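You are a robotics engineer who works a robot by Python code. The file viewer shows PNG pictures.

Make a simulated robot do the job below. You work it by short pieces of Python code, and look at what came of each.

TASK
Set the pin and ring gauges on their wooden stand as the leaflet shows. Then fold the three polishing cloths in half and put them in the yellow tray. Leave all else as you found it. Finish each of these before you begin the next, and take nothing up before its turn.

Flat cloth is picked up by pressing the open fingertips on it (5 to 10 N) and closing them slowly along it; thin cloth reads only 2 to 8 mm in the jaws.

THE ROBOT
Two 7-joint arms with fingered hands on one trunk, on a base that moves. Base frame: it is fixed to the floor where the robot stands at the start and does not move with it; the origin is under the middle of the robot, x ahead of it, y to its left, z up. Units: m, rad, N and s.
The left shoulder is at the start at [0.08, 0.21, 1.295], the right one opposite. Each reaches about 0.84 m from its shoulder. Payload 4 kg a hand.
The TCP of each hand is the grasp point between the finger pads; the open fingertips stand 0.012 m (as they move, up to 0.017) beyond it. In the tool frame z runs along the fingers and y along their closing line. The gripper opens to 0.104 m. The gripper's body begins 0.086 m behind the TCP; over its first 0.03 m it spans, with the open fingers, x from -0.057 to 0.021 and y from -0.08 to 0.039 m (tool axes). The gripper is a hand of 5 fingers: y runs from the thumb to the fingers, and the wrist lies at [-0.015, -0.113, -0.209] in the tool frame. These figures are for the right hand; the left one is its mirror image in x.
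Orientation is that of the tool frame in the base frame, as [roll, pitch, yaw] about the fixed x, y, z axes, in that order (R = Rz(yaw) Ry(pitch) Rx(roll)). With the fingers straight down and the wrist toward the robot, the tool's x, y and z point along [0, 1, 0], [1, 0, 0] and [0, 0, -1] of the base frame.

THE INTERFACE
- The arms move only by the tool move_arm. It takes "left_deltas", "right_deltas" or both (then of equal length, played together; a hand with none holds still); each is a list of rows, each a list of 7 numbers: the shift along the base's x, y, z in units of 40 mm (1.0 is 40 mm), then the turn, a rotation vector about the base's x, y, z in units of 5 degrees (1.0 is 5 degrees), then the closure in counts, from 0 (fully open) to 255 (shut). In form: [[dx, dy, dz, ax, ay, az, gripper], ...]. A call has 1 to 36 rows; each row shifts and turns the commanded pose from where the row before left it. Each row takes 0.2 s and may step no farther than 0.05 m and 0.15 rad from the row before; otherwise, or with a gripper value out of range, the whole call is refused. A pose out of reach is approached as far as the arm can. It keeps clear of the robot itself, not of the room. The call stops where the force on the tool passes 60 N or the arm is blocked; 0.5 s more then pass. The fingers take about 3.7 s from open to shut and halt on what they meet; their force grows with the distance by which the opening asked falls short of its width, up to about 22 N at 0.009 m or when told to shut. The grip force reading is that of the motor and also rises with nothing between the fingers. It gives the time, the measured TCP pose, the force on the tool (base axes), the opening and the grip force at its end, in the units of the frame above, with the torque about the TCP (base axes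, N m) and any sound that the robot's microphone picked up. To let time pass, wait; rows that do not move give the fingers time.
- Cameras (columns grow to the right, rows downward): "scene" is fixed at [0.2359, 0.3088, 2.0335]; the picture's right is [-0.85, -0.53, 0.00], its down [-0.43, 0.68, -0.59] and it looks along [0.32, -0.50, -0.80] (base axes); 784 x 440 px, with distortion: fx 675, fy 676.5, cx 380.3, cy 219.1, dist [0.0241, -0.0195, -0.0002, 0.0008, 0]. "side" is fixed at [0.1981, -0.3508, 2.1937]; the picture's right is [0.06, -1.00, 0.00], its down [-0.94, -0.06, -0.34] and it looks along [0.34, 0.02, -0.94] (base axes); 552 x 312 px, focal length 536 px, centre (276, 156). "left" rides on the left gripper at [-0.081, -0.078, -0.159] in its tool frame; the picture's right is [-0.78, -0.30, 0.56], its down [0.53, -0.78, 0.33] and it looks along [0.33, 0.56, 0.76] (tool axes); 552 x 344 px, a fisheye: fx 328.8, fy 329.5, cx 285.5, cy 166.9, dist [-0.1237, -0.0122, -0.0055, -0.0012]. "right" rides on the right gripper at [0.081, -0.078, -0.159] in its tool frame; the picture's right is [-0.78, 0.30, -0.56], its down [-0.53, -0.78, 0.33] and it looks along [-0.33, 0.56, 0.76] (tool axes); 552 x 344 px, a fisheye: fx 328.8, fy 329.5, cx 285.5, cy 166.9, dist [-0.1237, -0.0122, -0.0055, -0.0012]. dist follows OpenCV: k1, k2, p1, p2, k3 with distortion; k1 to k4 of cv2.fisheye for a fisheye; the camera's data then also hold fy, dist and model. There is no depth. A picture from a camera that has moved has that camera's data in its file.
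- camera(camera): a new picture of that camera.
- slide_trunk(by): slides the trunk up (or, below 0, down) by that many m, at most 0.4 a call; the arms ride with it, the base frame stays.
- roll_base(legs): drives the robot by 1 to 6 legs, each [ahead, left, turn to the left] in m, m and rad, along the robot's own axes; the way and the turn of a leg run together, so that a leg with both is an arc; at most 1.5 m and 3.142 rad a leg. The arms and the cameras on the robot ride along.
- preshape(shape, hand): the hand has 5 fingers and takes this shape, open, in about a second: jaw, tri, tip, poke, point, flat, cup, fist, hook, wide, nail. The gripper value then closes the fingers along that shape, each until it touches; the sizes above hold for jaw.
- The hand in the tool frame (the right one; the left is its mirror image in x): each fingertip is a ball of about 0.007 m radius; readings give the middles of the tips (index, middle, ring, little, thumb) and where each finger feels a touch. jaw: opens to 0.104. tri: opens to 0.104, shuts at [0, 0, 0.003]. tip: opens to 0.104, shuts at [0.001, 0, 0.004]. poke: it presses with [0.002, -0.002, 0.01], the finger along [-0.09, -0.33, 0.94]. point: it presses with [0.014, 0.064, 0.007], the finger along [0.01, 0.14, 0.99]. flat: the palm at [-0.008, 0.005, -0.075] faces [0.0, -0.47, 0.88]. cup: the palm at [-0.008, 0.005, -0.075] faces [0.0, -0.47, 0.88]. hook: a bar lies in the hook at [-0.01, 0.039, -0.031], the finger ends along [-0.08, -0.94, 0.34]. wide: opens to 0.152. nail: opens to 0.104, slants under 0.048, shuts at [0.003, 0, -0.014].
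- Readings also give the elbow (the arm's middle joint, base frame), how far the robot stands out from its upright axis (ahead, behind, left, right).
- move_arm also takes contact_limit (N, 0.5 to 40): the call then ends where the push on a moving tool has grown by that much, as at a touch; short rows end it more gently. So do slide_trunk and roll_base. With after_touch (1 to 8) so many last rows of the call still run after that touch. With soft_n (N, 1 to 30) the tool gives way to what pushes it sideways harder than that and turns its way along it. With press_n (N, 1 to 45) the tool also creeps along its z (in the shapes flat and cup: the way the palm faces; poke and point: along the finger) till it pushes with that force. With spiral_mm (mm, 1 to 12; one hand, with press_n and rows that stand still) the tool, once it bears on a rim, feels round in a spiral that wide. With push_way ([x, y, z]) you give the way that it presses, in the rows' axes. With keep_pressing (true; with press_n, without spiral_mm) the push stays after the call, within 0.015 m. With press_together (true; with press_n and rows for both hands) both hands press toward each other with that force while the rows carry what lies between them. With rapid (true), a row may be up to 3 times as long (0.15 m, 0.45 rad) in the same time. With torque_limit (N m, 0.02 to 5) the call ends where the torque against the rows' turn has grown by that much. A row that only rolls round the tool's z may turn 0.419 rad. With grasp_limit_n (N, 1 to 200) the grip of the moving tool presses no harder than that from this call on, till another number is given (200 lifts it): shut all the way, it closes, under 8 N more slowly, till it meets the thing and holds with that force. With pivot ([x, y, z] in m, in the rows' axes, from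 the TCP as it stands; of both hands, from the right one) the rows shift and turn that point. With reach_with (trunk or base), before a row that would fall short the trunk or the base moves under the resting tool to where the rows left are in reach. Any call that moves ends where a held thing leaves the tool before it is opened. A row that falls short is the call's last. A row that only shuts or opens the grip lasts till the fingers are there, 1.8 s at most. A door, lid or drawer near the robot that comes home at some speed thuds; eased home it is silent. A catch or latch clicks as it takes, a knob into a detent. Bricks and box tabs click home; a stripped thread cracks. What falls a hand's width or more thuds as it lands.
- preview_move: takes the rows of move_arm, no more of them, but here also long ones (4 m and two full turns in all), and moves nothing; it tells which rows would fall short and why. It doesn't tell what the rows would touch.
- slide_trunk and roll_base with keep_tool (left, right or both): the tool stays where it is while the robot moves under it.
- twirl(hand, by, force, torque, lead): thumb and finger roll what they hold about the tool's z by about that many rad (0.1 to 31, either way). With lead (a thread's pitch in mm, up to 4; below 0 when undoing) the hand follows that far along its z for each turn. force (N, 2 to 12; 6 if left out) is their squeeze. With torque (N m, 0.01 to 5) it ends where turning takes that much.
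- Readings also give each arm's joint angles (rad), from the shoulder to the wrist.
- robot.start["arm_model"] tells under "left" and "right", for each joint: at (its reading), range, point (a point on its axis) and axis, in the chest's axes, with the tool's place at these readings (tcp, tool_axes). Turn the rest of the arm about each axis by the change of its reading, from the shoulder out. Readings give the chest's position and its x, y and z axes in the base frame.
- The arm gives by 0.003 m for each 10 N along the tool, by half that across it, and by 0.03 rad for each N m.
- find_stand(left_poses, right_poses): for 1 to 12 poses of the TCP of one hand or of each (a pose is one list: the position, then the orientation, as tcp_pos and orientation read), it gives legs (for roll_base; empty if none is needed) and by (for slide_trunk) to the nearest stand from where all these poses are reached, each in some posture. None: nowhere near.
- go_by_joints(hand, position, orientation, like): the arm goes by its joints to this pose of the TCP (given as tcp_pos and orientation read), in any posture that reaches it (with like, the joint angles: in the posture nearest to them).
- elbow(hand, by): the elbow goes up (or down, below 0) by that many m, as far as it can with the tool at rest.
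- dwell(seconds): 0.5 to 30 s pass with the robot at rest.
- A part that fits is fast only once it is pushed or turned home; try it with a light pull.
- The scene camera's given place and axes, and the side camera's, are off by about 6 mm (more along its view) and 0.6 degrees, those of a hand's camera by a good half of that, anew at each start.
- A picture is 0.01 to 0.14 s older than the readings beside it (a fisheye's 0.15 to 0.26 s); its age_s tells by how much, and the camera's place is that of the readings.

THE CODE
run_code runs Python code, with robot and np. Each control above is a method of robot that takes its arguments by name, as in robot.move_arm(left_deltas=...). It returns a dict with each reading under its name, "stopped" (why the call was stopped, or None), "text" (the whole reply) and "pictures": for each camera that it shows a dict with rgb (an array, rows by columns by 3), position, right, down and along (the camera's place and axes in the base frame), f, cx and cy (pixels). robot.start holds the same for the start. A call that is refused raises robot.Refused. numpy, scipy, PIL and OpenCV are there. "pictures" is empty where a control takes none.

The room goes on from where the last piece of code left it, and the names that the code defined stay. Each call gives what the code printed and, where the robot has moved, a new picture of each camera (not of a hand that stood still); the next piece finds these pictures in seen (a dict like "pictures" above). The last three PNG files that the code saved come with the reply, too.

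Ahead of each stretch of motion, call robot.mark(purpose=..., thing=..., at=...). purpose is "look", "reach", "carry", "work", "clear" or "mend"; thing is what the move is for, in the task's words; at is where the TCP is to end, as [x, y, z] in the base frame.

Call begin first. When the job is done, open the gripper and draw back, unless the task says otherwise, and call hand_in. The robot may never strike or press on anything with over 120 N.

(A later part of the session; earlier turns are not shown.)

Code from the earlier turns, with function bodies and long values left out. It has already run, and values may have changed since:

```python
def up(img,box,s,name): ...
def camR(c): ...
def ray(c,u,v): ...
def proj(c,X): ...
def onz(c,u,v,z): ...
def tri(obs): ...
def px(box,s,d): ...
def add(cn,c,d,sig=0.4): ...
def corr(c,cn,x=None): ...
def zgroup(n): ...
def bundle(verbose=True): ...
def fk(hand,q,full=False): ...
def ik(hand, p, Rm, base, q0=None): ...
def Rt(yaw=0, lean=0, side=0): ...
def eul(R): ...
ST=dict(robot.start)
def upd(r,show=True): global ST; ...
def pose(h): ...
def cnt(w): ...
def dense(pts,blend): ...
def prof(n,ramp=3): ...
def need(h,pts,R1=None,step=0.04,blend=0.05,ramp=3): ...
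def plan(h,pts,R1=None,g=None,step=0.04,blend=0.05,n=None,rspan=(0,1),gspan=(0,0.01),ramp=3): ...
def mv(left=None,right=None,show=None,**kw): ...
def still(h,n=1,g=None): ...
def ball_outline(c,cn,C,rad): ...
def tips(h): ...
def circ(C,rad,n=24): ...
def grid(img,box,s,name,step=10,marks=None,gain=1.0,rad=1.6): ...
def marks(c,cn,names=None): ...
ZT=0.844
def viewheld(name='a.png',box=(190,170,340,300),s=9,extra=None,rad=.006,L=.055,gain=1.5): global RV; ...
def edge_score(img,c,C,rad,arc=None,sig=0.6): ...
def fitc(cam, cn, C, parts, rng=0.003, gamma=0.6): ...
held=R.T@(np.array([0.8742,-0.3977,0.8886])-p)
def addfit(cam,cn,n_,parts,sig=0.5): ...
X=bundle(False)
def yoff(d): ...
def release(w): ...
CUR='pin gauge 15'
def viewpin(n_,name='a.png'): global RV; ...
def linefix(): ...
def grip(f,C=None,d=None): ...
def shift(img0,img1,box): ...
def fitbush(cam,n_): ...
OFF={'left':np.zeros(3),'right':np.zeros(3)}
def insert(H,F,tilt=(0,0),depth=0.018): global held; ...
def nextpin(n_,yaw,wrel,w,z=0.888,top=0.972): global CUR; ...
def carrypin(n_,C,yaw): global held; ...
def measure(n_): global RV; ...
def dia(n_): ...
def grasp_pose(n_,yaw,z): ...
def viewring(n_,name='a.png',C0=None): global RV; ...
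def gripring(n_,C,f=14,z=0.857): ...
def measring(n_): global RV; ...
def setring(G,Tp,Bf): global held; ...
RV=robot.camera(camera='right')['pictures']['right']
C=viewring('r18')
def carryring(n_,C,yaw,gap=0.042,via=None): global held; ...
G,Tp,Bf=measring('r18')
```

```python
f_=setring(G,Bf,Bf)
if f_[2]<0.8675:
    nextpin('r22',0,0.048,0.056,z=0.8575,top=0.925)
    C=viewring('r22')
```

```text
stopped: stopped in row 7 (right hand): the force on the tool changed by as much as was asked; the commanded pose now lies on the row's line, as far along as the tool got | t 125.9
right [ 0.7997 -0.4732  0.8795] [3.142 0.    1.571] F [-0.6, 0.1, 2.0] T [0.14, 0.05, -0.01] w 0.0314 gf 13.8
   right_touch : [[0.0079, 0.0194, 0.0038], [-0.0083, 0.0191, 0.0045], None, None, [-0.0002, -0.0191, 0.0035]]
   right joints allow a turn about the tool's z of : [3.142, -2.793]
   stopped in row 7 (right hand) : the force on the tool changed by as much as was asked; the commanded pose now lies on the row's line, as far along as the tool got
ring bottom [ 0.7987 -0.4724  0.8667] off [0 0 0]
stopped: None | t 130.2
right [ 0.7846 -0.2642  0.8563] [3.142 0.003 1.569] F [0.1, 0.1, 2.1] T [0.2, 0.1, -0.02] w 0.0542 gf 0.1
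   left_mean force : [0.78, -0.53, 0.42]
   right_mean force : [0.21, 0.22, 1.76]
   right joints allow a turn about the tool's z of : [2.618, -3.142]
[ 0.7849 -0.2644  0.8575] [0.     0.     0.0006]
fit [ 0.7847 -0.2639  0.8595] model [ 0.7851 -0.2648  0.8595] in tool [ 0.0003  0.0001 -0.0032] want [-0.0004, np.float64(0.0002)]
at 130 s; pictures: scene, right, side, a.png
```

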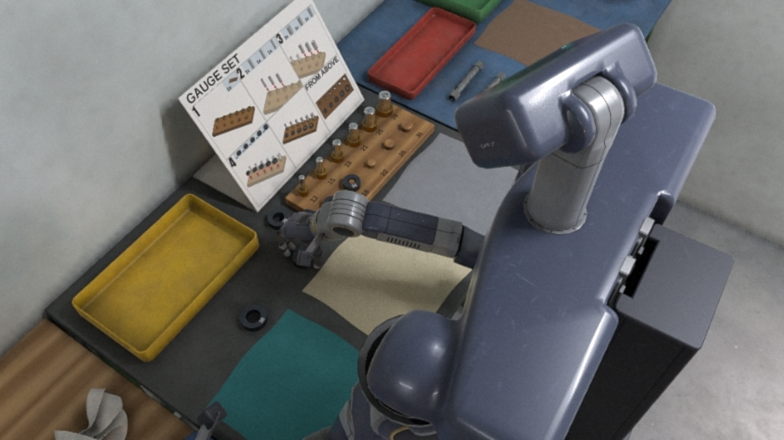

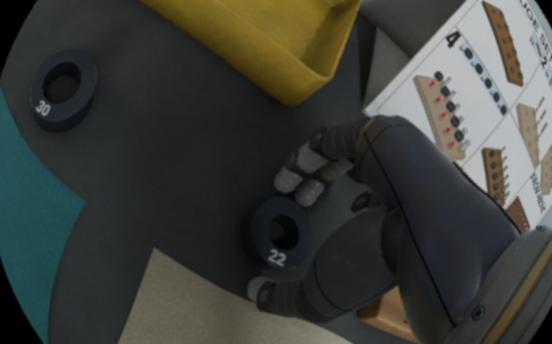

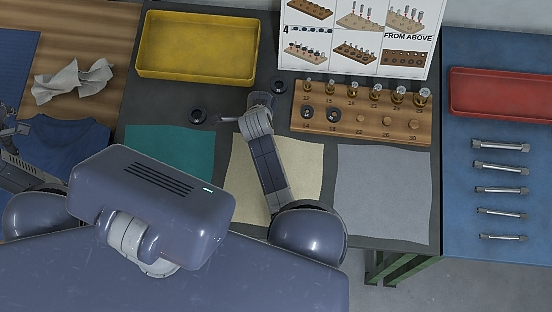

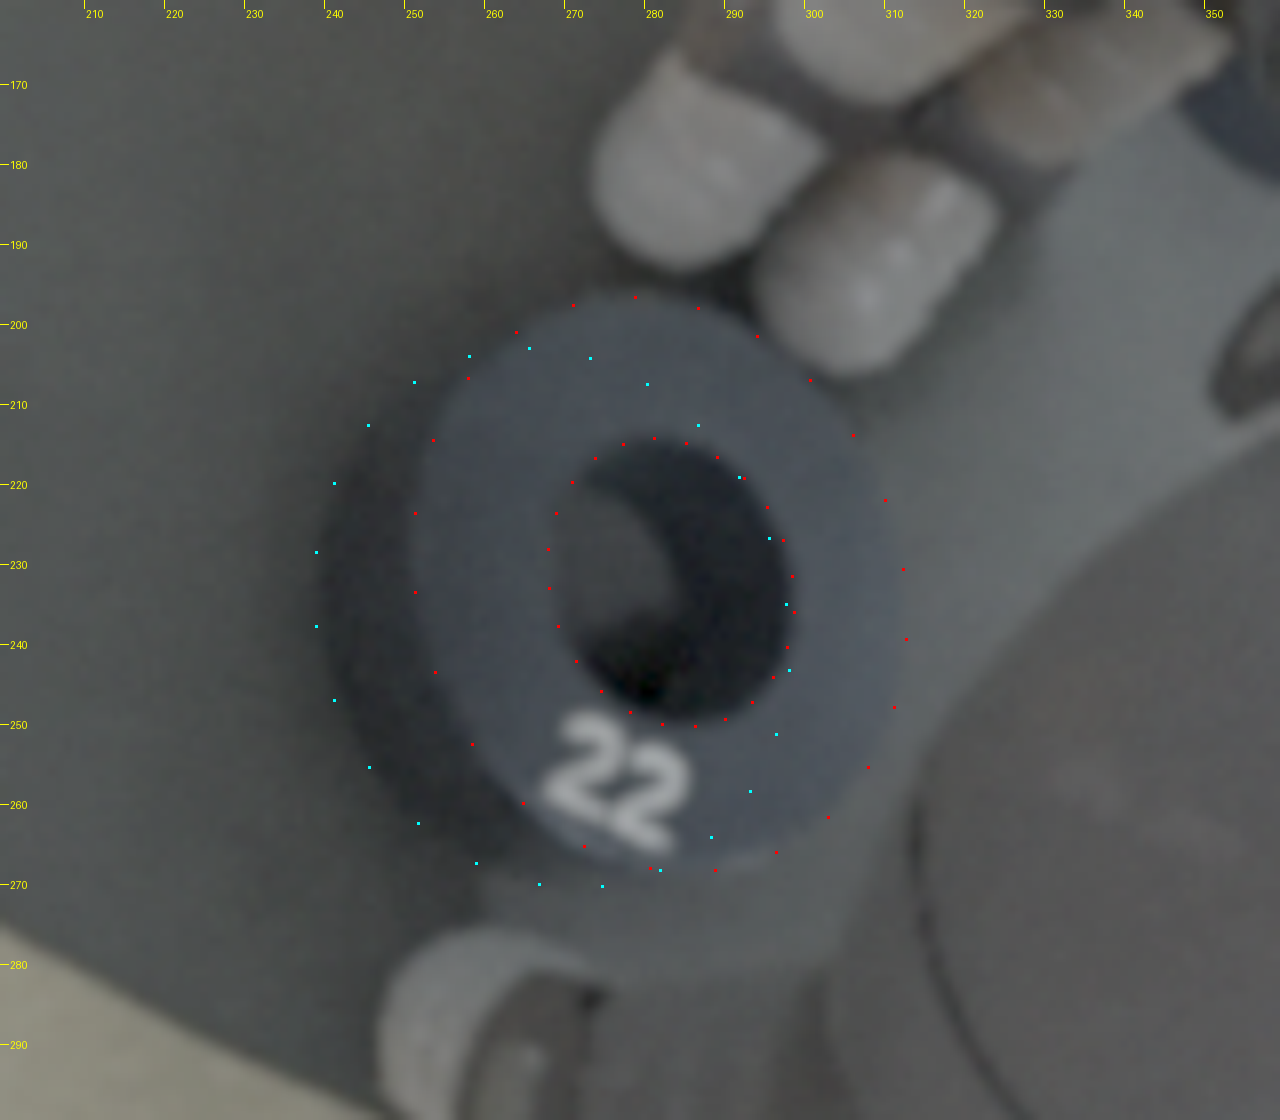

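```python
def measring(n_):
    global RV
    RV=robot.camera(camera='right')['pictures']['right']; c=corr(RV,'right'); ri=int(n_[1:])/2000; p,R=pose('right')
    B=p+R@held
    Bf,s2=fitc(RV,'right',B,[(0,ri+.011,(130,240))])
    Tp,s=fitc(RV,'right',Bf+[0,0,.0145],[(0,ri+.011,(335,70)),(0,ri,(170,230))],rng=0.002)
    gn='g'+n_[1:]; G,s3=fitc(RV,'right',X[gn],[(-0.001,ri-0.001,(90,270)),(-0.011,ri-0.001,(90,250))],rng=0.002)
    print('ring top',Tp,np.round((Tp-B)*1000,1),'bottom',Bf,'peg',G,np.round((G-X[gn])*1000,1),round(s3,1))
    m=[proj(c,circ(Tp,ri)),proj(c,circ(Tp,ri+.011)),(proj(c,circ(Bf,ri+.011)),(0,255,255)),proj(c,circ(G-[0,0,.001],ri-.001,12)),(proj(c,circ(G-[0,0,.011],ri-.001,12)),(0,255,255))]
    grid(RV['rgb'],(190,180,340,300),9,'a.png',gain=1.7,marks=m)
    return G,Tp,Bf
gripring('r22',C,z=0.8565)
carryring('r22',C,-3,gap=0.045)
G,Tp,Bf=measring('r22')
```

```text
stopped: None | t 131.8
right [ 0.7846 -0.2641  0.8565] [3.142 0.003 1.571] F [0.8, 0.5, 1.9] T [0.19, 0.11, -0.02] w 0.037 gf 10.0
   left_mean force : [0.77, -0.53, 0.4]
   right_mean force : [0.74, 0.4, 2.04]
   right_touch : [[0.0073, 0.0201, 0.0042], [-0.0081, 0.0209, 0.0034], None, None, [-0.0009, -0.0214, 0.003]]
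   right joints allow a turn about the tool's z of : [2.618, -3.142]
[[0.0096, 0.0249, 0.0051], [-0.0092, 0.026, 0.0037], [-0.0249, -0.0067, -0.062], [-0.0363, -0.0056, -0.0674], [0.0, -0.0261, 0.0029]]
stopped: None | t 135.7
right [ 0.7942 -0.5454  0.9342] [-3.136  0.     1.52 ] F [-0.1, 0.4, -1.0] T [0.12, -0.06, -0.07] w 0.0353 gf 13.9
   left_mean force : [0.76, -0.45, 0.38]
   right_mean force : [-0.32, 0.35, -0.98]
   right_touch : [[0.0078, 0.0202, 0.0046], [-0.0071, 0.0209, 0.0038], None, None, [-0.001, -0.0203, 0.0028]]
   right joints allow a turn about the tool's z of : [3.316, -2.793]
ring top [ 0.7929 -0.5459  0.9362] [-1.2 -0.5 14.5] bottom [ 0.793  -0.5461  0.9217] peg [ 0.7935 -0.5442  0.8768] [ 0.1 -0.4  0. ] 9.5
at 136 s; pictures: scene, right, side, a.png
```

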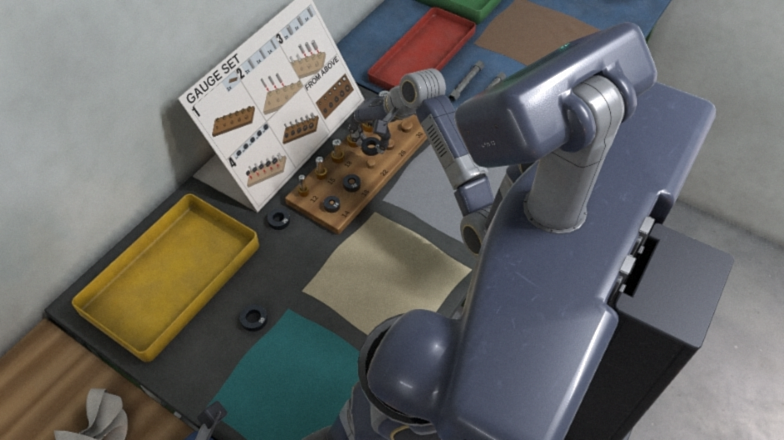

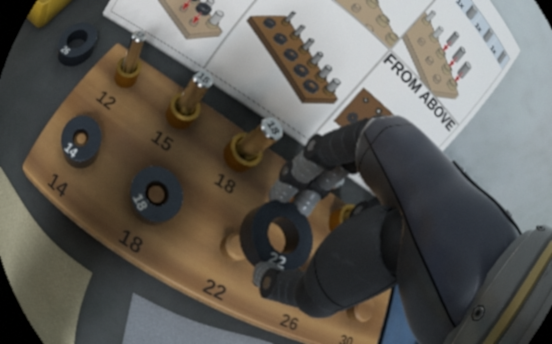

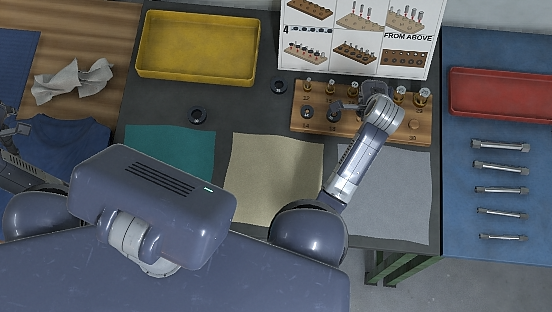

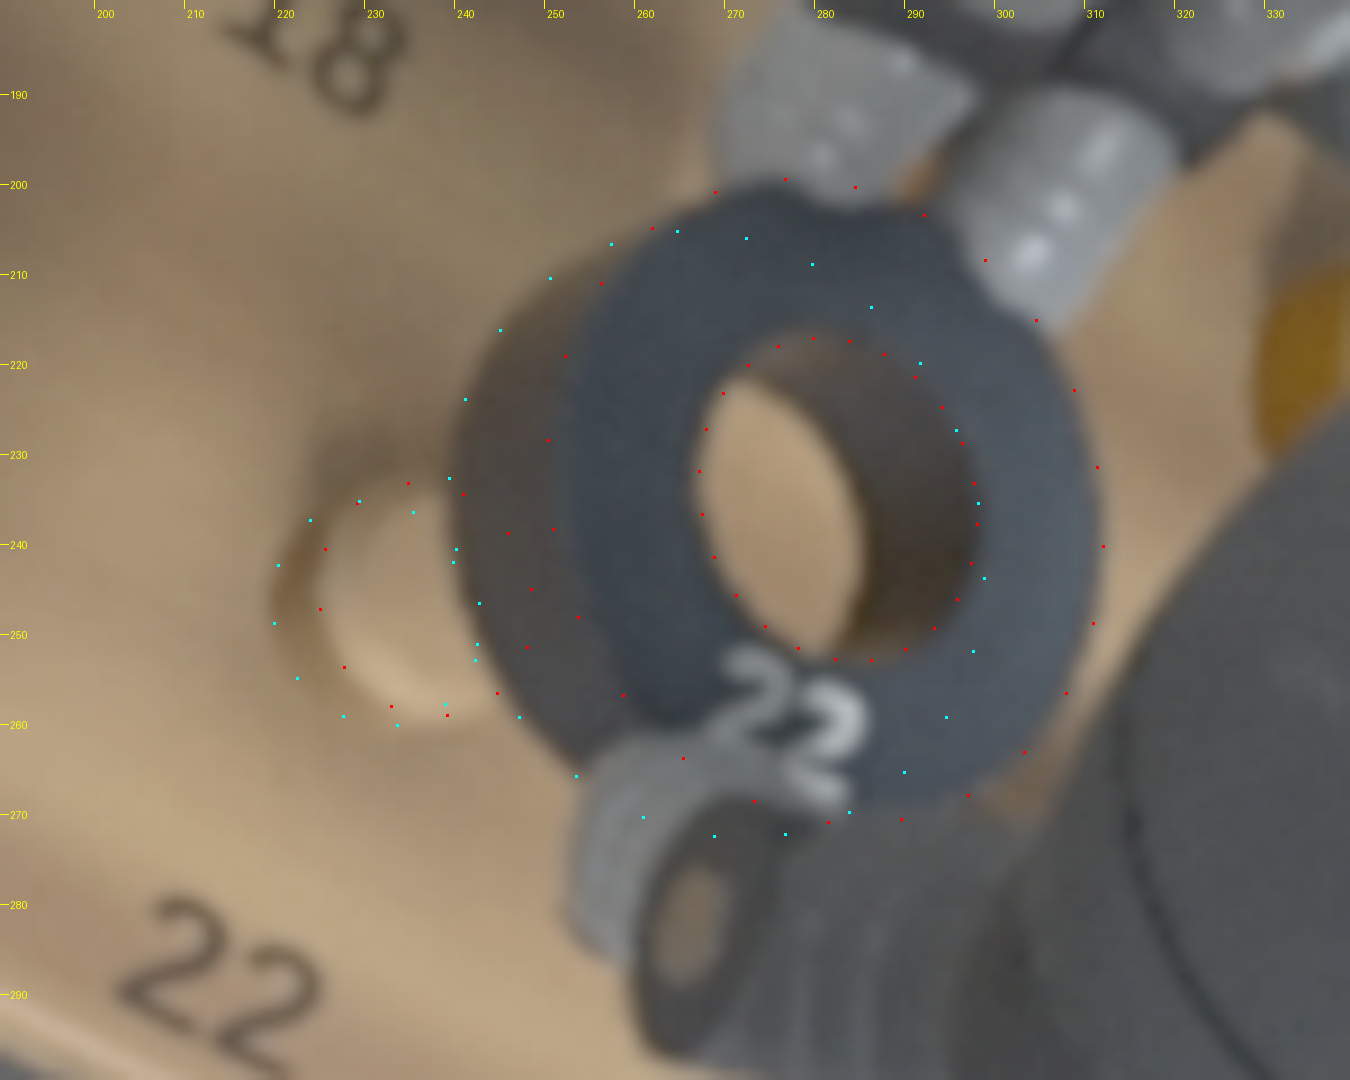

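```python
f_=setring(G,Tp,Bf)
if f_[2]<0.8675:
    nextpin('r26',25,0.052,0.059,z=0.8585,top=0.968)
    C=viewring('r26')
```

```text
stopped: None | t 138.5
right [ 0.795  -0.5434  0.878 ] [3.141 0.002 1.518] F [0.1, -1.4, 3.3] T [-0.03, 0.03, 0.07] w 0.0353 gf 13.6
   right_touch : [[0.0078, 0.0193, 0.0046], [-0.0074, 0.0206, 0.004], None, None, [-0.0012, -0.0211, 0.0025]]
   right joints allow a turn about the tool's z of : [2.967, -2.094]
ring bottom [ 0.7938 -0.544   0.8655] off [ 0.      0.     -0.0022]
stopped: None | t 143.7
right [ 0.8871 -0.3172  0.8582] [-3.142 -0.007  2.004] F [-0.2, -0.4, 2.1] T [0.16, 0.03, 0.08] w 0.0583 gf 0.0
   left_mean force : [0.79, -0.64, -0.19]
   right_mean force : [-0.02, -0.42, 1.9]
   right joints allow a turn about the tool's z of : [2.094, -1.222]
[ 0.8877 -0.3182  0.8585] [ 0.      0.     -0.0027]
fit [ 0.8891 -0.3201  0.8596] model [ 0.8881 -0.3185  0.8596] in tool [-0.0035  0.0006 -0.0014] want [-0.0004, np.float64(0.0002)]
at 144 s; pictures: scene, right, side, a.png
```

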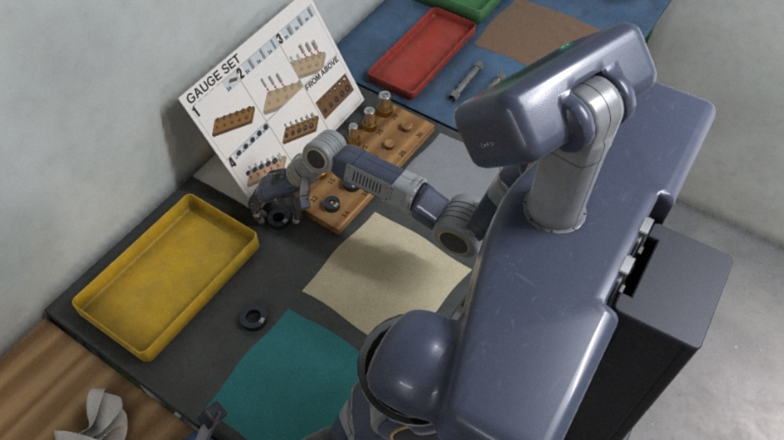

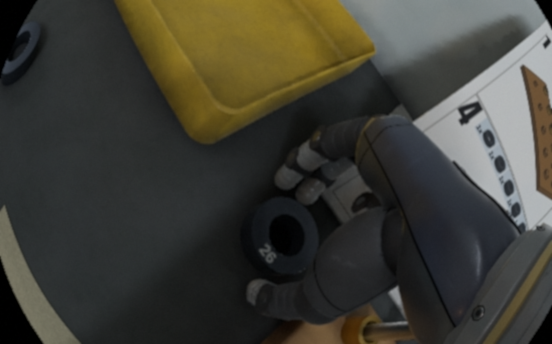

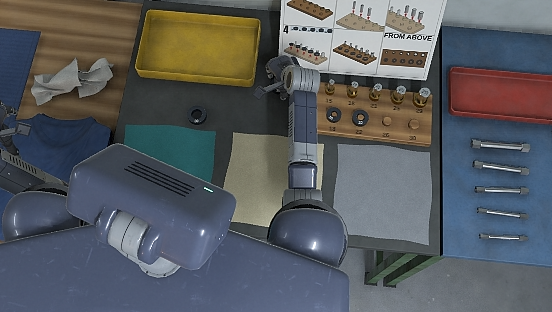

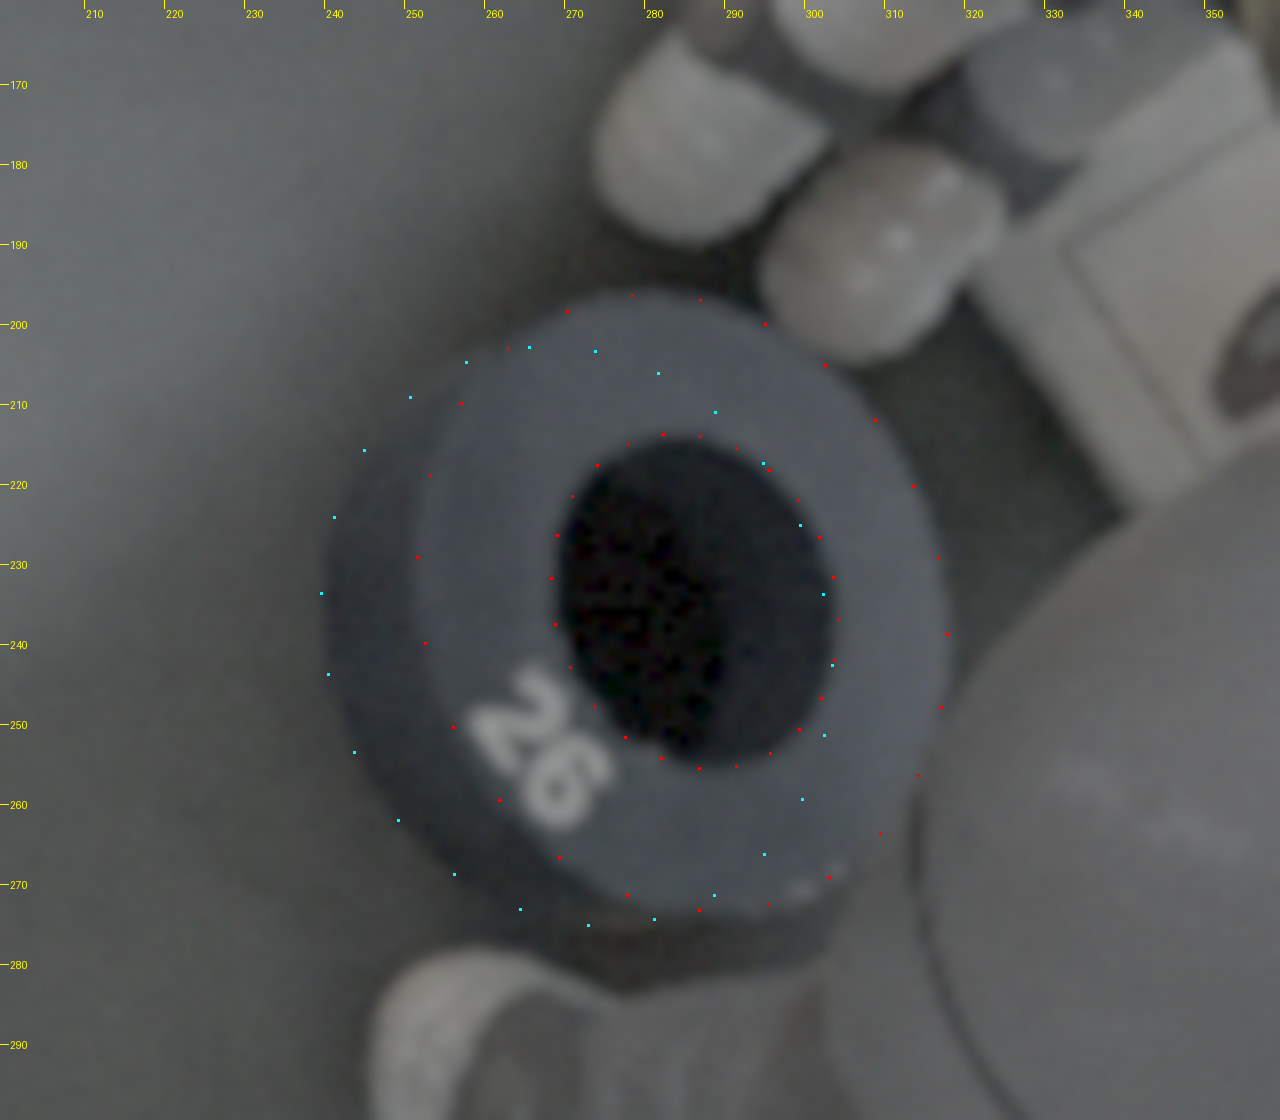

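```python
gripring('r26',C,f=15)
pg,Rg=pose('right'); held=np.array([0,0,pg[2]-ZT]); Rb=Rt(0); gap=0.048
tgt=X['g26']+[0.0005,0,gap]-Rb@(held+[0.0002,-0.0008,0])
robot.mark(purpose='carry',thing=CUR,at=list(tgt-[0,0,gap+0.011]))
rr=plan('right',[np.r_[pg[:2],0.955],[0.795,-0.42,0.955],tgt],Rb,blend=0.05,step=0.035,rspan=(0.2,0.9))
r=mv(right=rr+still('right',3))
G,Tp,Bf=measring('r26')
```

```text
stopped: None | t 145.8
right [ 0.889  -0.3196  0.8566] [-3.14  -0.007  2.004] F [-1.0, 0.5, 1.9] T [-0.03, 0.11, -0.01] w 0.0394 gf 10.3
   left_mean force : [0.79, -0.63, -0.17]
   right_mean force : [-1.01, 0.37, 1.85]
   right_touch : [[0.0078, 0.0217, 0.0032], [-0.008, 0.0226, 0.0045], None, None, [-0.0015, -0.0228, 0.0032]]
   right joints allow a turn about the tool's z of : [2.094, -1.222]
[[0.0093, 0.0269, 0.0041], [-0.0093, 0.0271, 0.0037], [-0.0255, -0.0082, -0.0617], [-0.0363, -0.0084, -0.0683], [0.0001, -0.0277, 0.0032]]
stopped: None | t 149.5
right [ 0.7908 -0.6165  0.9377] [3.138 0.005 1.576] F [0.2, 0.2, -0.9] T [0.07, 0.19, -0.04] w 0.0391 gf 14.7
   left_mean force : [0.76, -0.4, -0.1]
   right_mean force : [0.34, 0.24, -0.81]
   right_touch : [[0.007, 0.0224, 0.0044], [-0.007, 0.0223, 0.0044], None, None, [-0.0002, -0.0226, 0.0037]]
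   right joints allow a turn about the tool's z of : [3.142, -1.92]
ring top [ 0.7896 -0.6167  0.9396] [-1.2 -0.1 14.5] bottom [ 0.7897 -0.6171  0.9251] peg [ 0.7889 -0.6158  0.8768] [-0.4 -0.1  0. ] 10.1
at 150 s; pictures: scene, right, side, a.png
```

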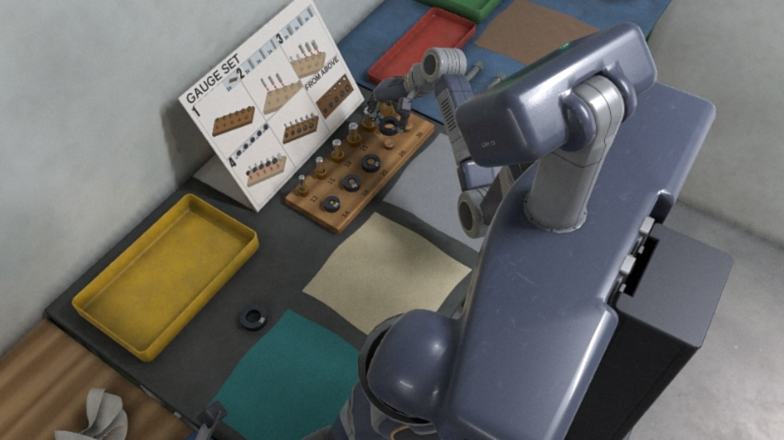

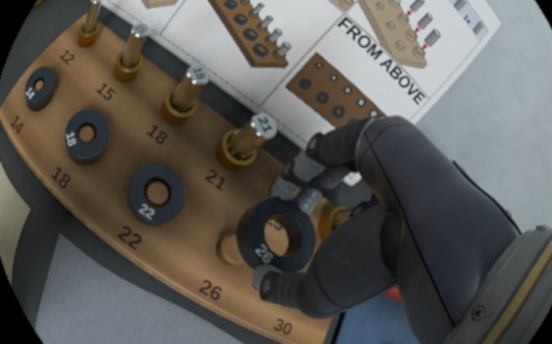

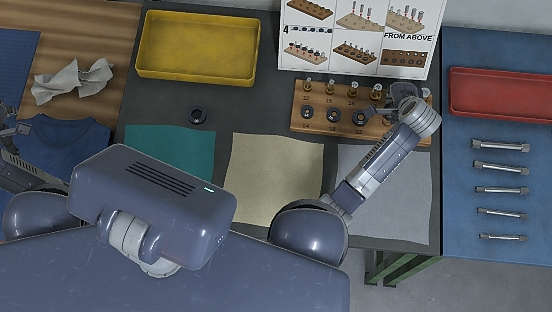

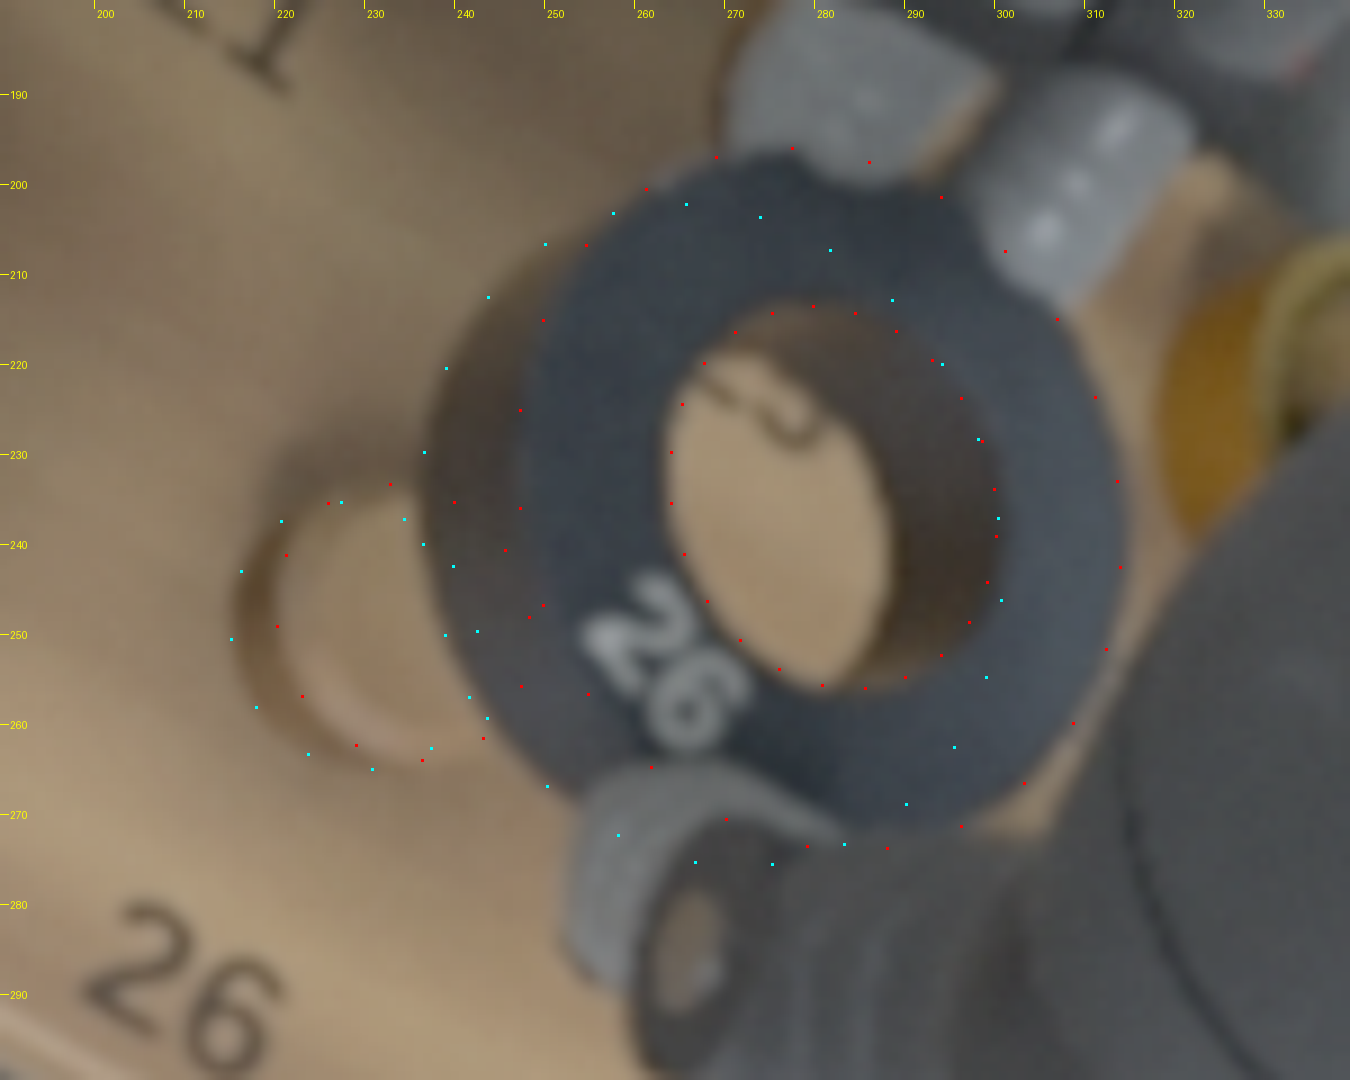

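```python
f_=setring(G,Tp,Bf)
if f_[2]<0.8675:
    nextpin('r30',18,0.054,0.063,z=0.859,top=0.93)
    C=viewring('r30')
```

```text
stopped: None | t 152.3
right [ 0.7897 -0.6159  0.8782] [3.136 0.007 1.576] F [1.2, -0.1, 3.2] T [0.08, 0.16, -0.15] w 0.0391 gf 14.6
   right_touch : [[0.0069, 0.022, 0.0037], [-0.0081, 0.0231, 0.004], None, None, [-0.0001, -0.023, 0.0038]]
   right joints allow a turn about the tool's z of : [2.793, -1.571]
ring bottom [ 0.7886 -0.6163  0.8656] off [ 0.      0.     -0.0023]
stopped: None | t 158.6
right [ 0.7846 -0.0995  0.8584] [-3.14   0.     1.883] F [-0.5, 0.0, 1.6] T [0.11, 0.03, 0.07] w 0.0626 gf 0.0
   left_mean force : [0.66, -0.39, -0.19]
   right_mean force : [-0.24, 0.01, 1.51]
   right joints allow a turn about the tool's z of : [1.571, -1.92]
[ 0.7843 -0.0997  0.859 ] [0.     0.     0.0003]
fit [ 0.7846 -0.0996  0.8596] model [ 0.7845 -0.1     0.8596] in tool [-0.0001 -0.     -0.0012] want [-0.0004, np.float64(0.0001)]
at 159 s; pictures: scene, right, side, a.png
```

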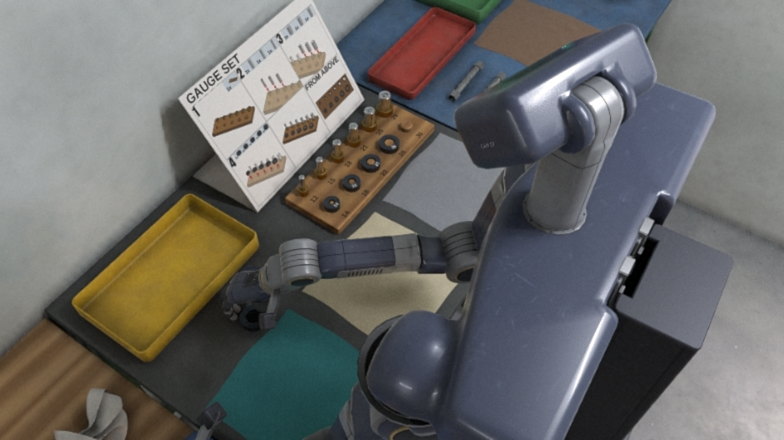

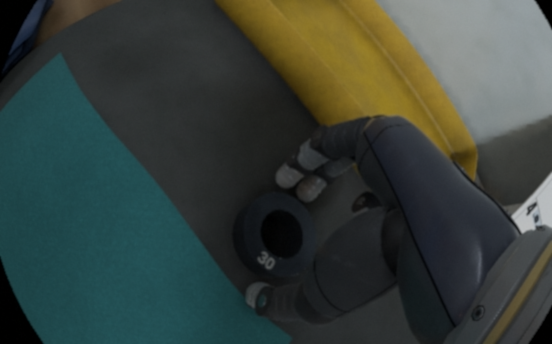

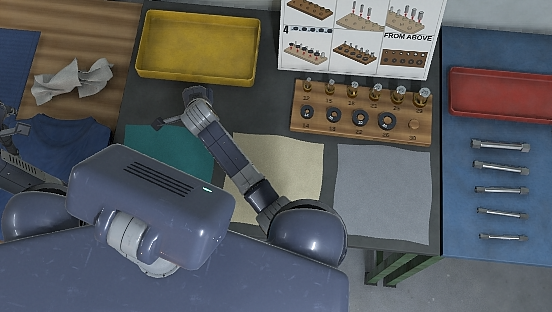

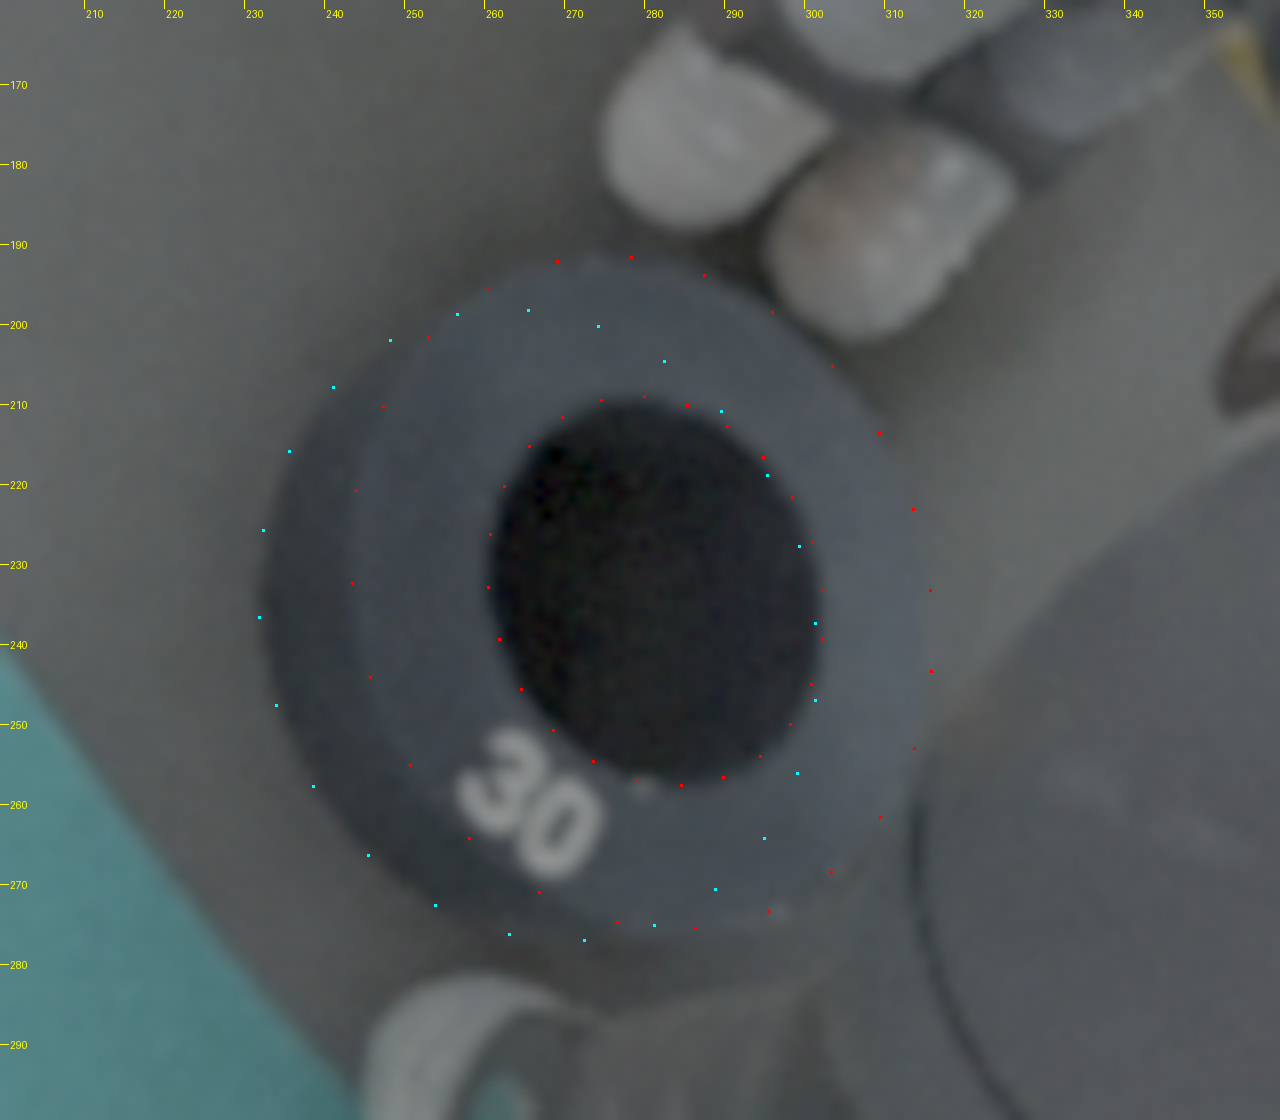

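```python
gripring('r30',C,f=15)
X['g30']=X['g30']+[-0.0007,0,0]
carryring('r30',C,-28,gap=0.05)
G,Tp,Bf=measring('r30')
```

```text
stopped: None | t 160.5
right [ 0.7844 -0.0998  0.857 ] [-3.14   0.     1.885] F [0.1, -0.3, 0.0] T [0.21, -0.04, 0.25] w 0.0443 gf 15.4
   left_mean force : [0.65, -0.4, -0.21]
   right_mean force : [0.28, 0.07, 0.11]
   right_touch : [[0.0069, 0.0263, 0.0038], [-0.0061, 0.026, 0.0039], None, None, [0.0001, -0.0241, 0.0028]]
   right joints allow a turn about the tool's z of : [1.571, -1.92]
[[0.0092, 0.0302, 0.0034], [-0.0086, 0.03, 0.0033], [-0.0252, -0.0077, -0.0609], [-0.0357, -0.0065, -0.0672], [-0.0005, -0.0295, 0.0031]]
stopped: None | t 165.8
right [ 0.7857 -0.6894  0.9405] [3.138 0.004 1.086] F [0.8, 0.4, -1.2] T [0.06, 0.34, -0.02] w 0.0437 gf 14.9
   left_mean force : [0.79, -0.48, -0.1]
   right_mean force : [0.77, 0.26, -0.93]
   right_touch : [[0.0079, 0.0265, 0.0032], [-0.0058, 0.0264, 0.0042], None, None, [0.0007, -0.0241, 0.0026]]
   right joints allow a turn about the tool's z of : [2.269, -1.745]
ring top [ 0.7855 -0.6886  0.942 ] [-0.2  0.9 14.5] bottom [ 0.7853 -0.6888  0.9275] peg [ 0.785  -0.6868  0.8768] [0.6 0.9 0. ] 9.3
at 166 s; pictures: scene, right, side, a.png
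```

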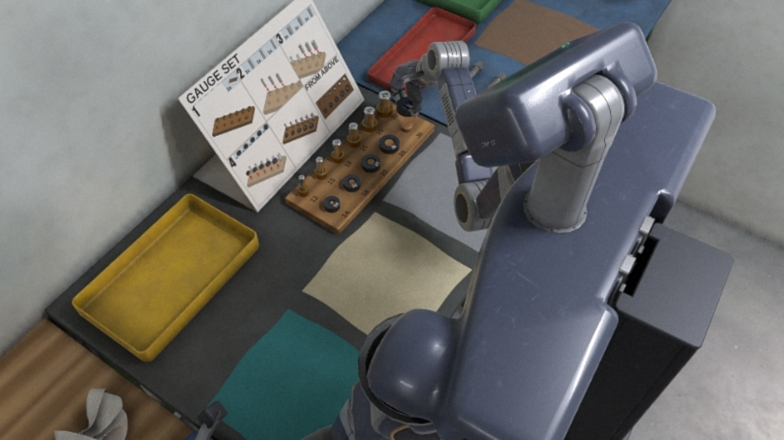

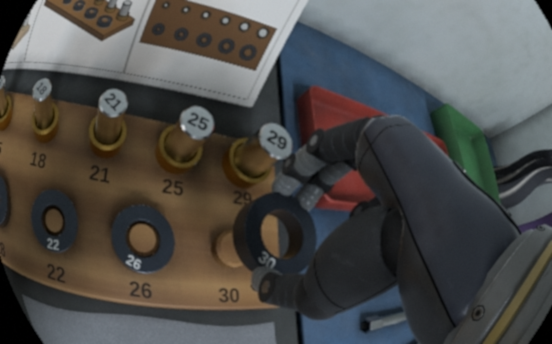

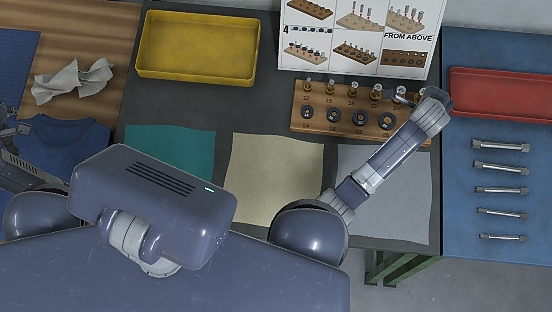

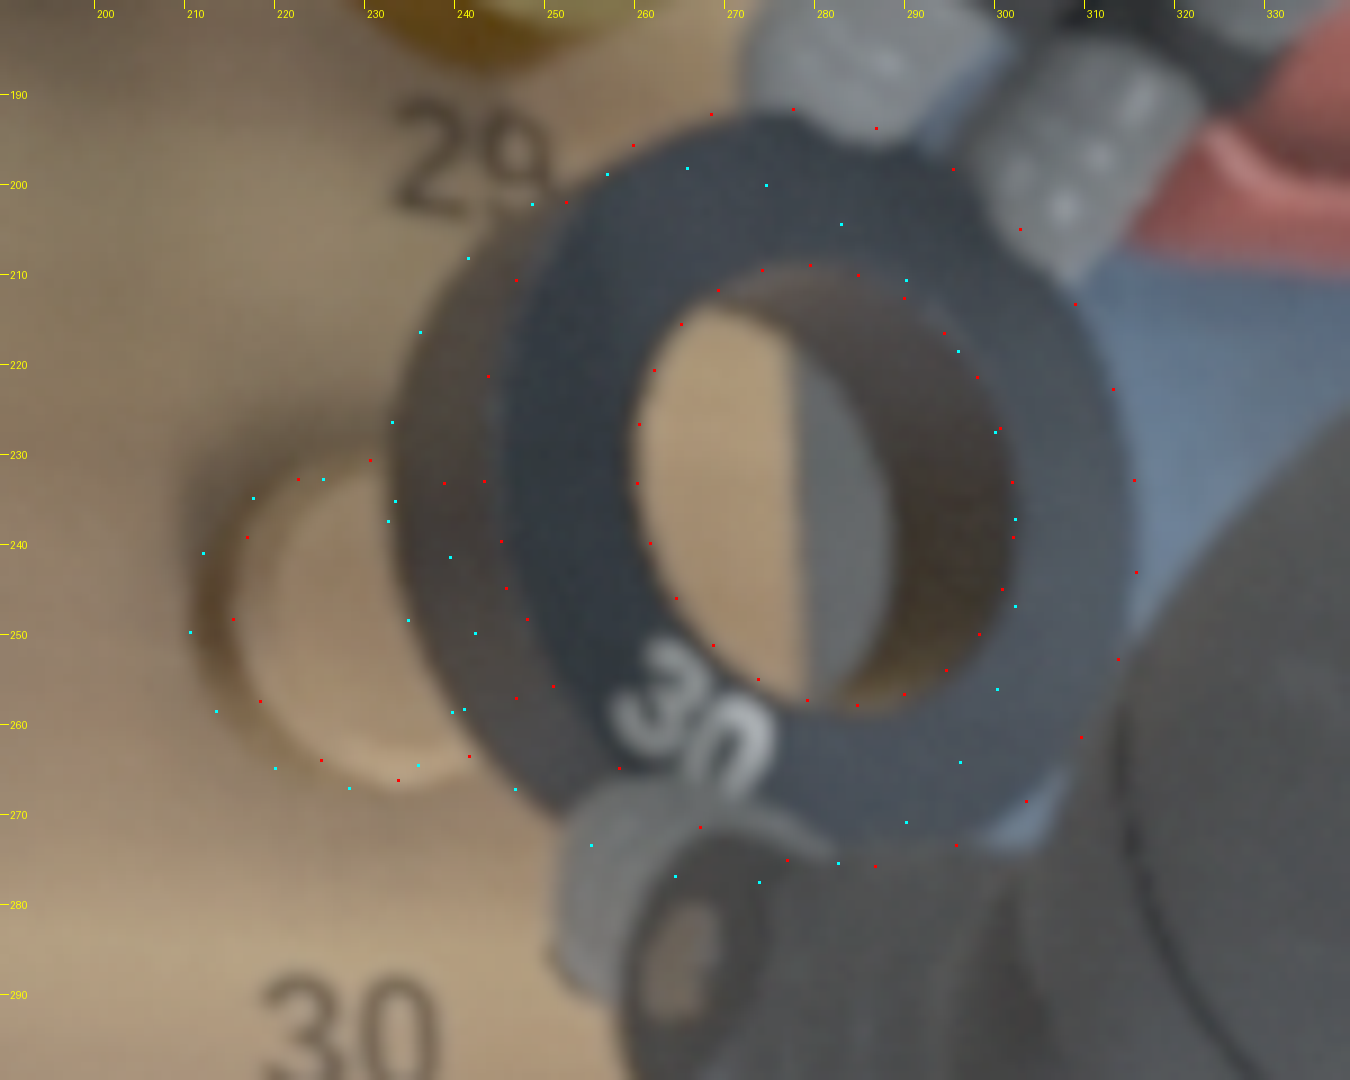

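```python
f_=setring(G+[-0.0002,-0.0003,0],Tp,Bf)
RV=robot.camera(camera='right')['pictures']['right']
grid(RV['rgb'],(0,60,340,344),4,'a.png',gain=1.5,step=20)
print(ST['right_joint angles'],ST['chest position'],ST['left_joint angles'])
```

```text
stopped: None | t 168.7
right [ 0.7854 -0.6874  0.8786] [3.135 0.003 1.086] F [2.9, -1.6, 3.0] T [0.15, 0.04, -0.01] w 0.0445 gf 15.1
   right_touch : [[0.0066, 0.0257, 0.0033], [-0.0071, 0.0263, 0.0036], None, None, [0.0013, -0.024, 0.0037]]
   right joints allow a turn about the tool's z of : [2.094, -1.571]
ring bottom [ 0.7851 -0.6867  0.8656] off [ 0.      0.     -0.0023]
[0.489, 0.461, 0.274, 1.295, 0.061, -1.11, -0.304] [0.2835, -0.1827, 1.2951] [0.625, 0.463, 0.429, 2.103, 0.243, -2.011, -0.55]
at 169 s; pictures: scene, right, side, a.png
```

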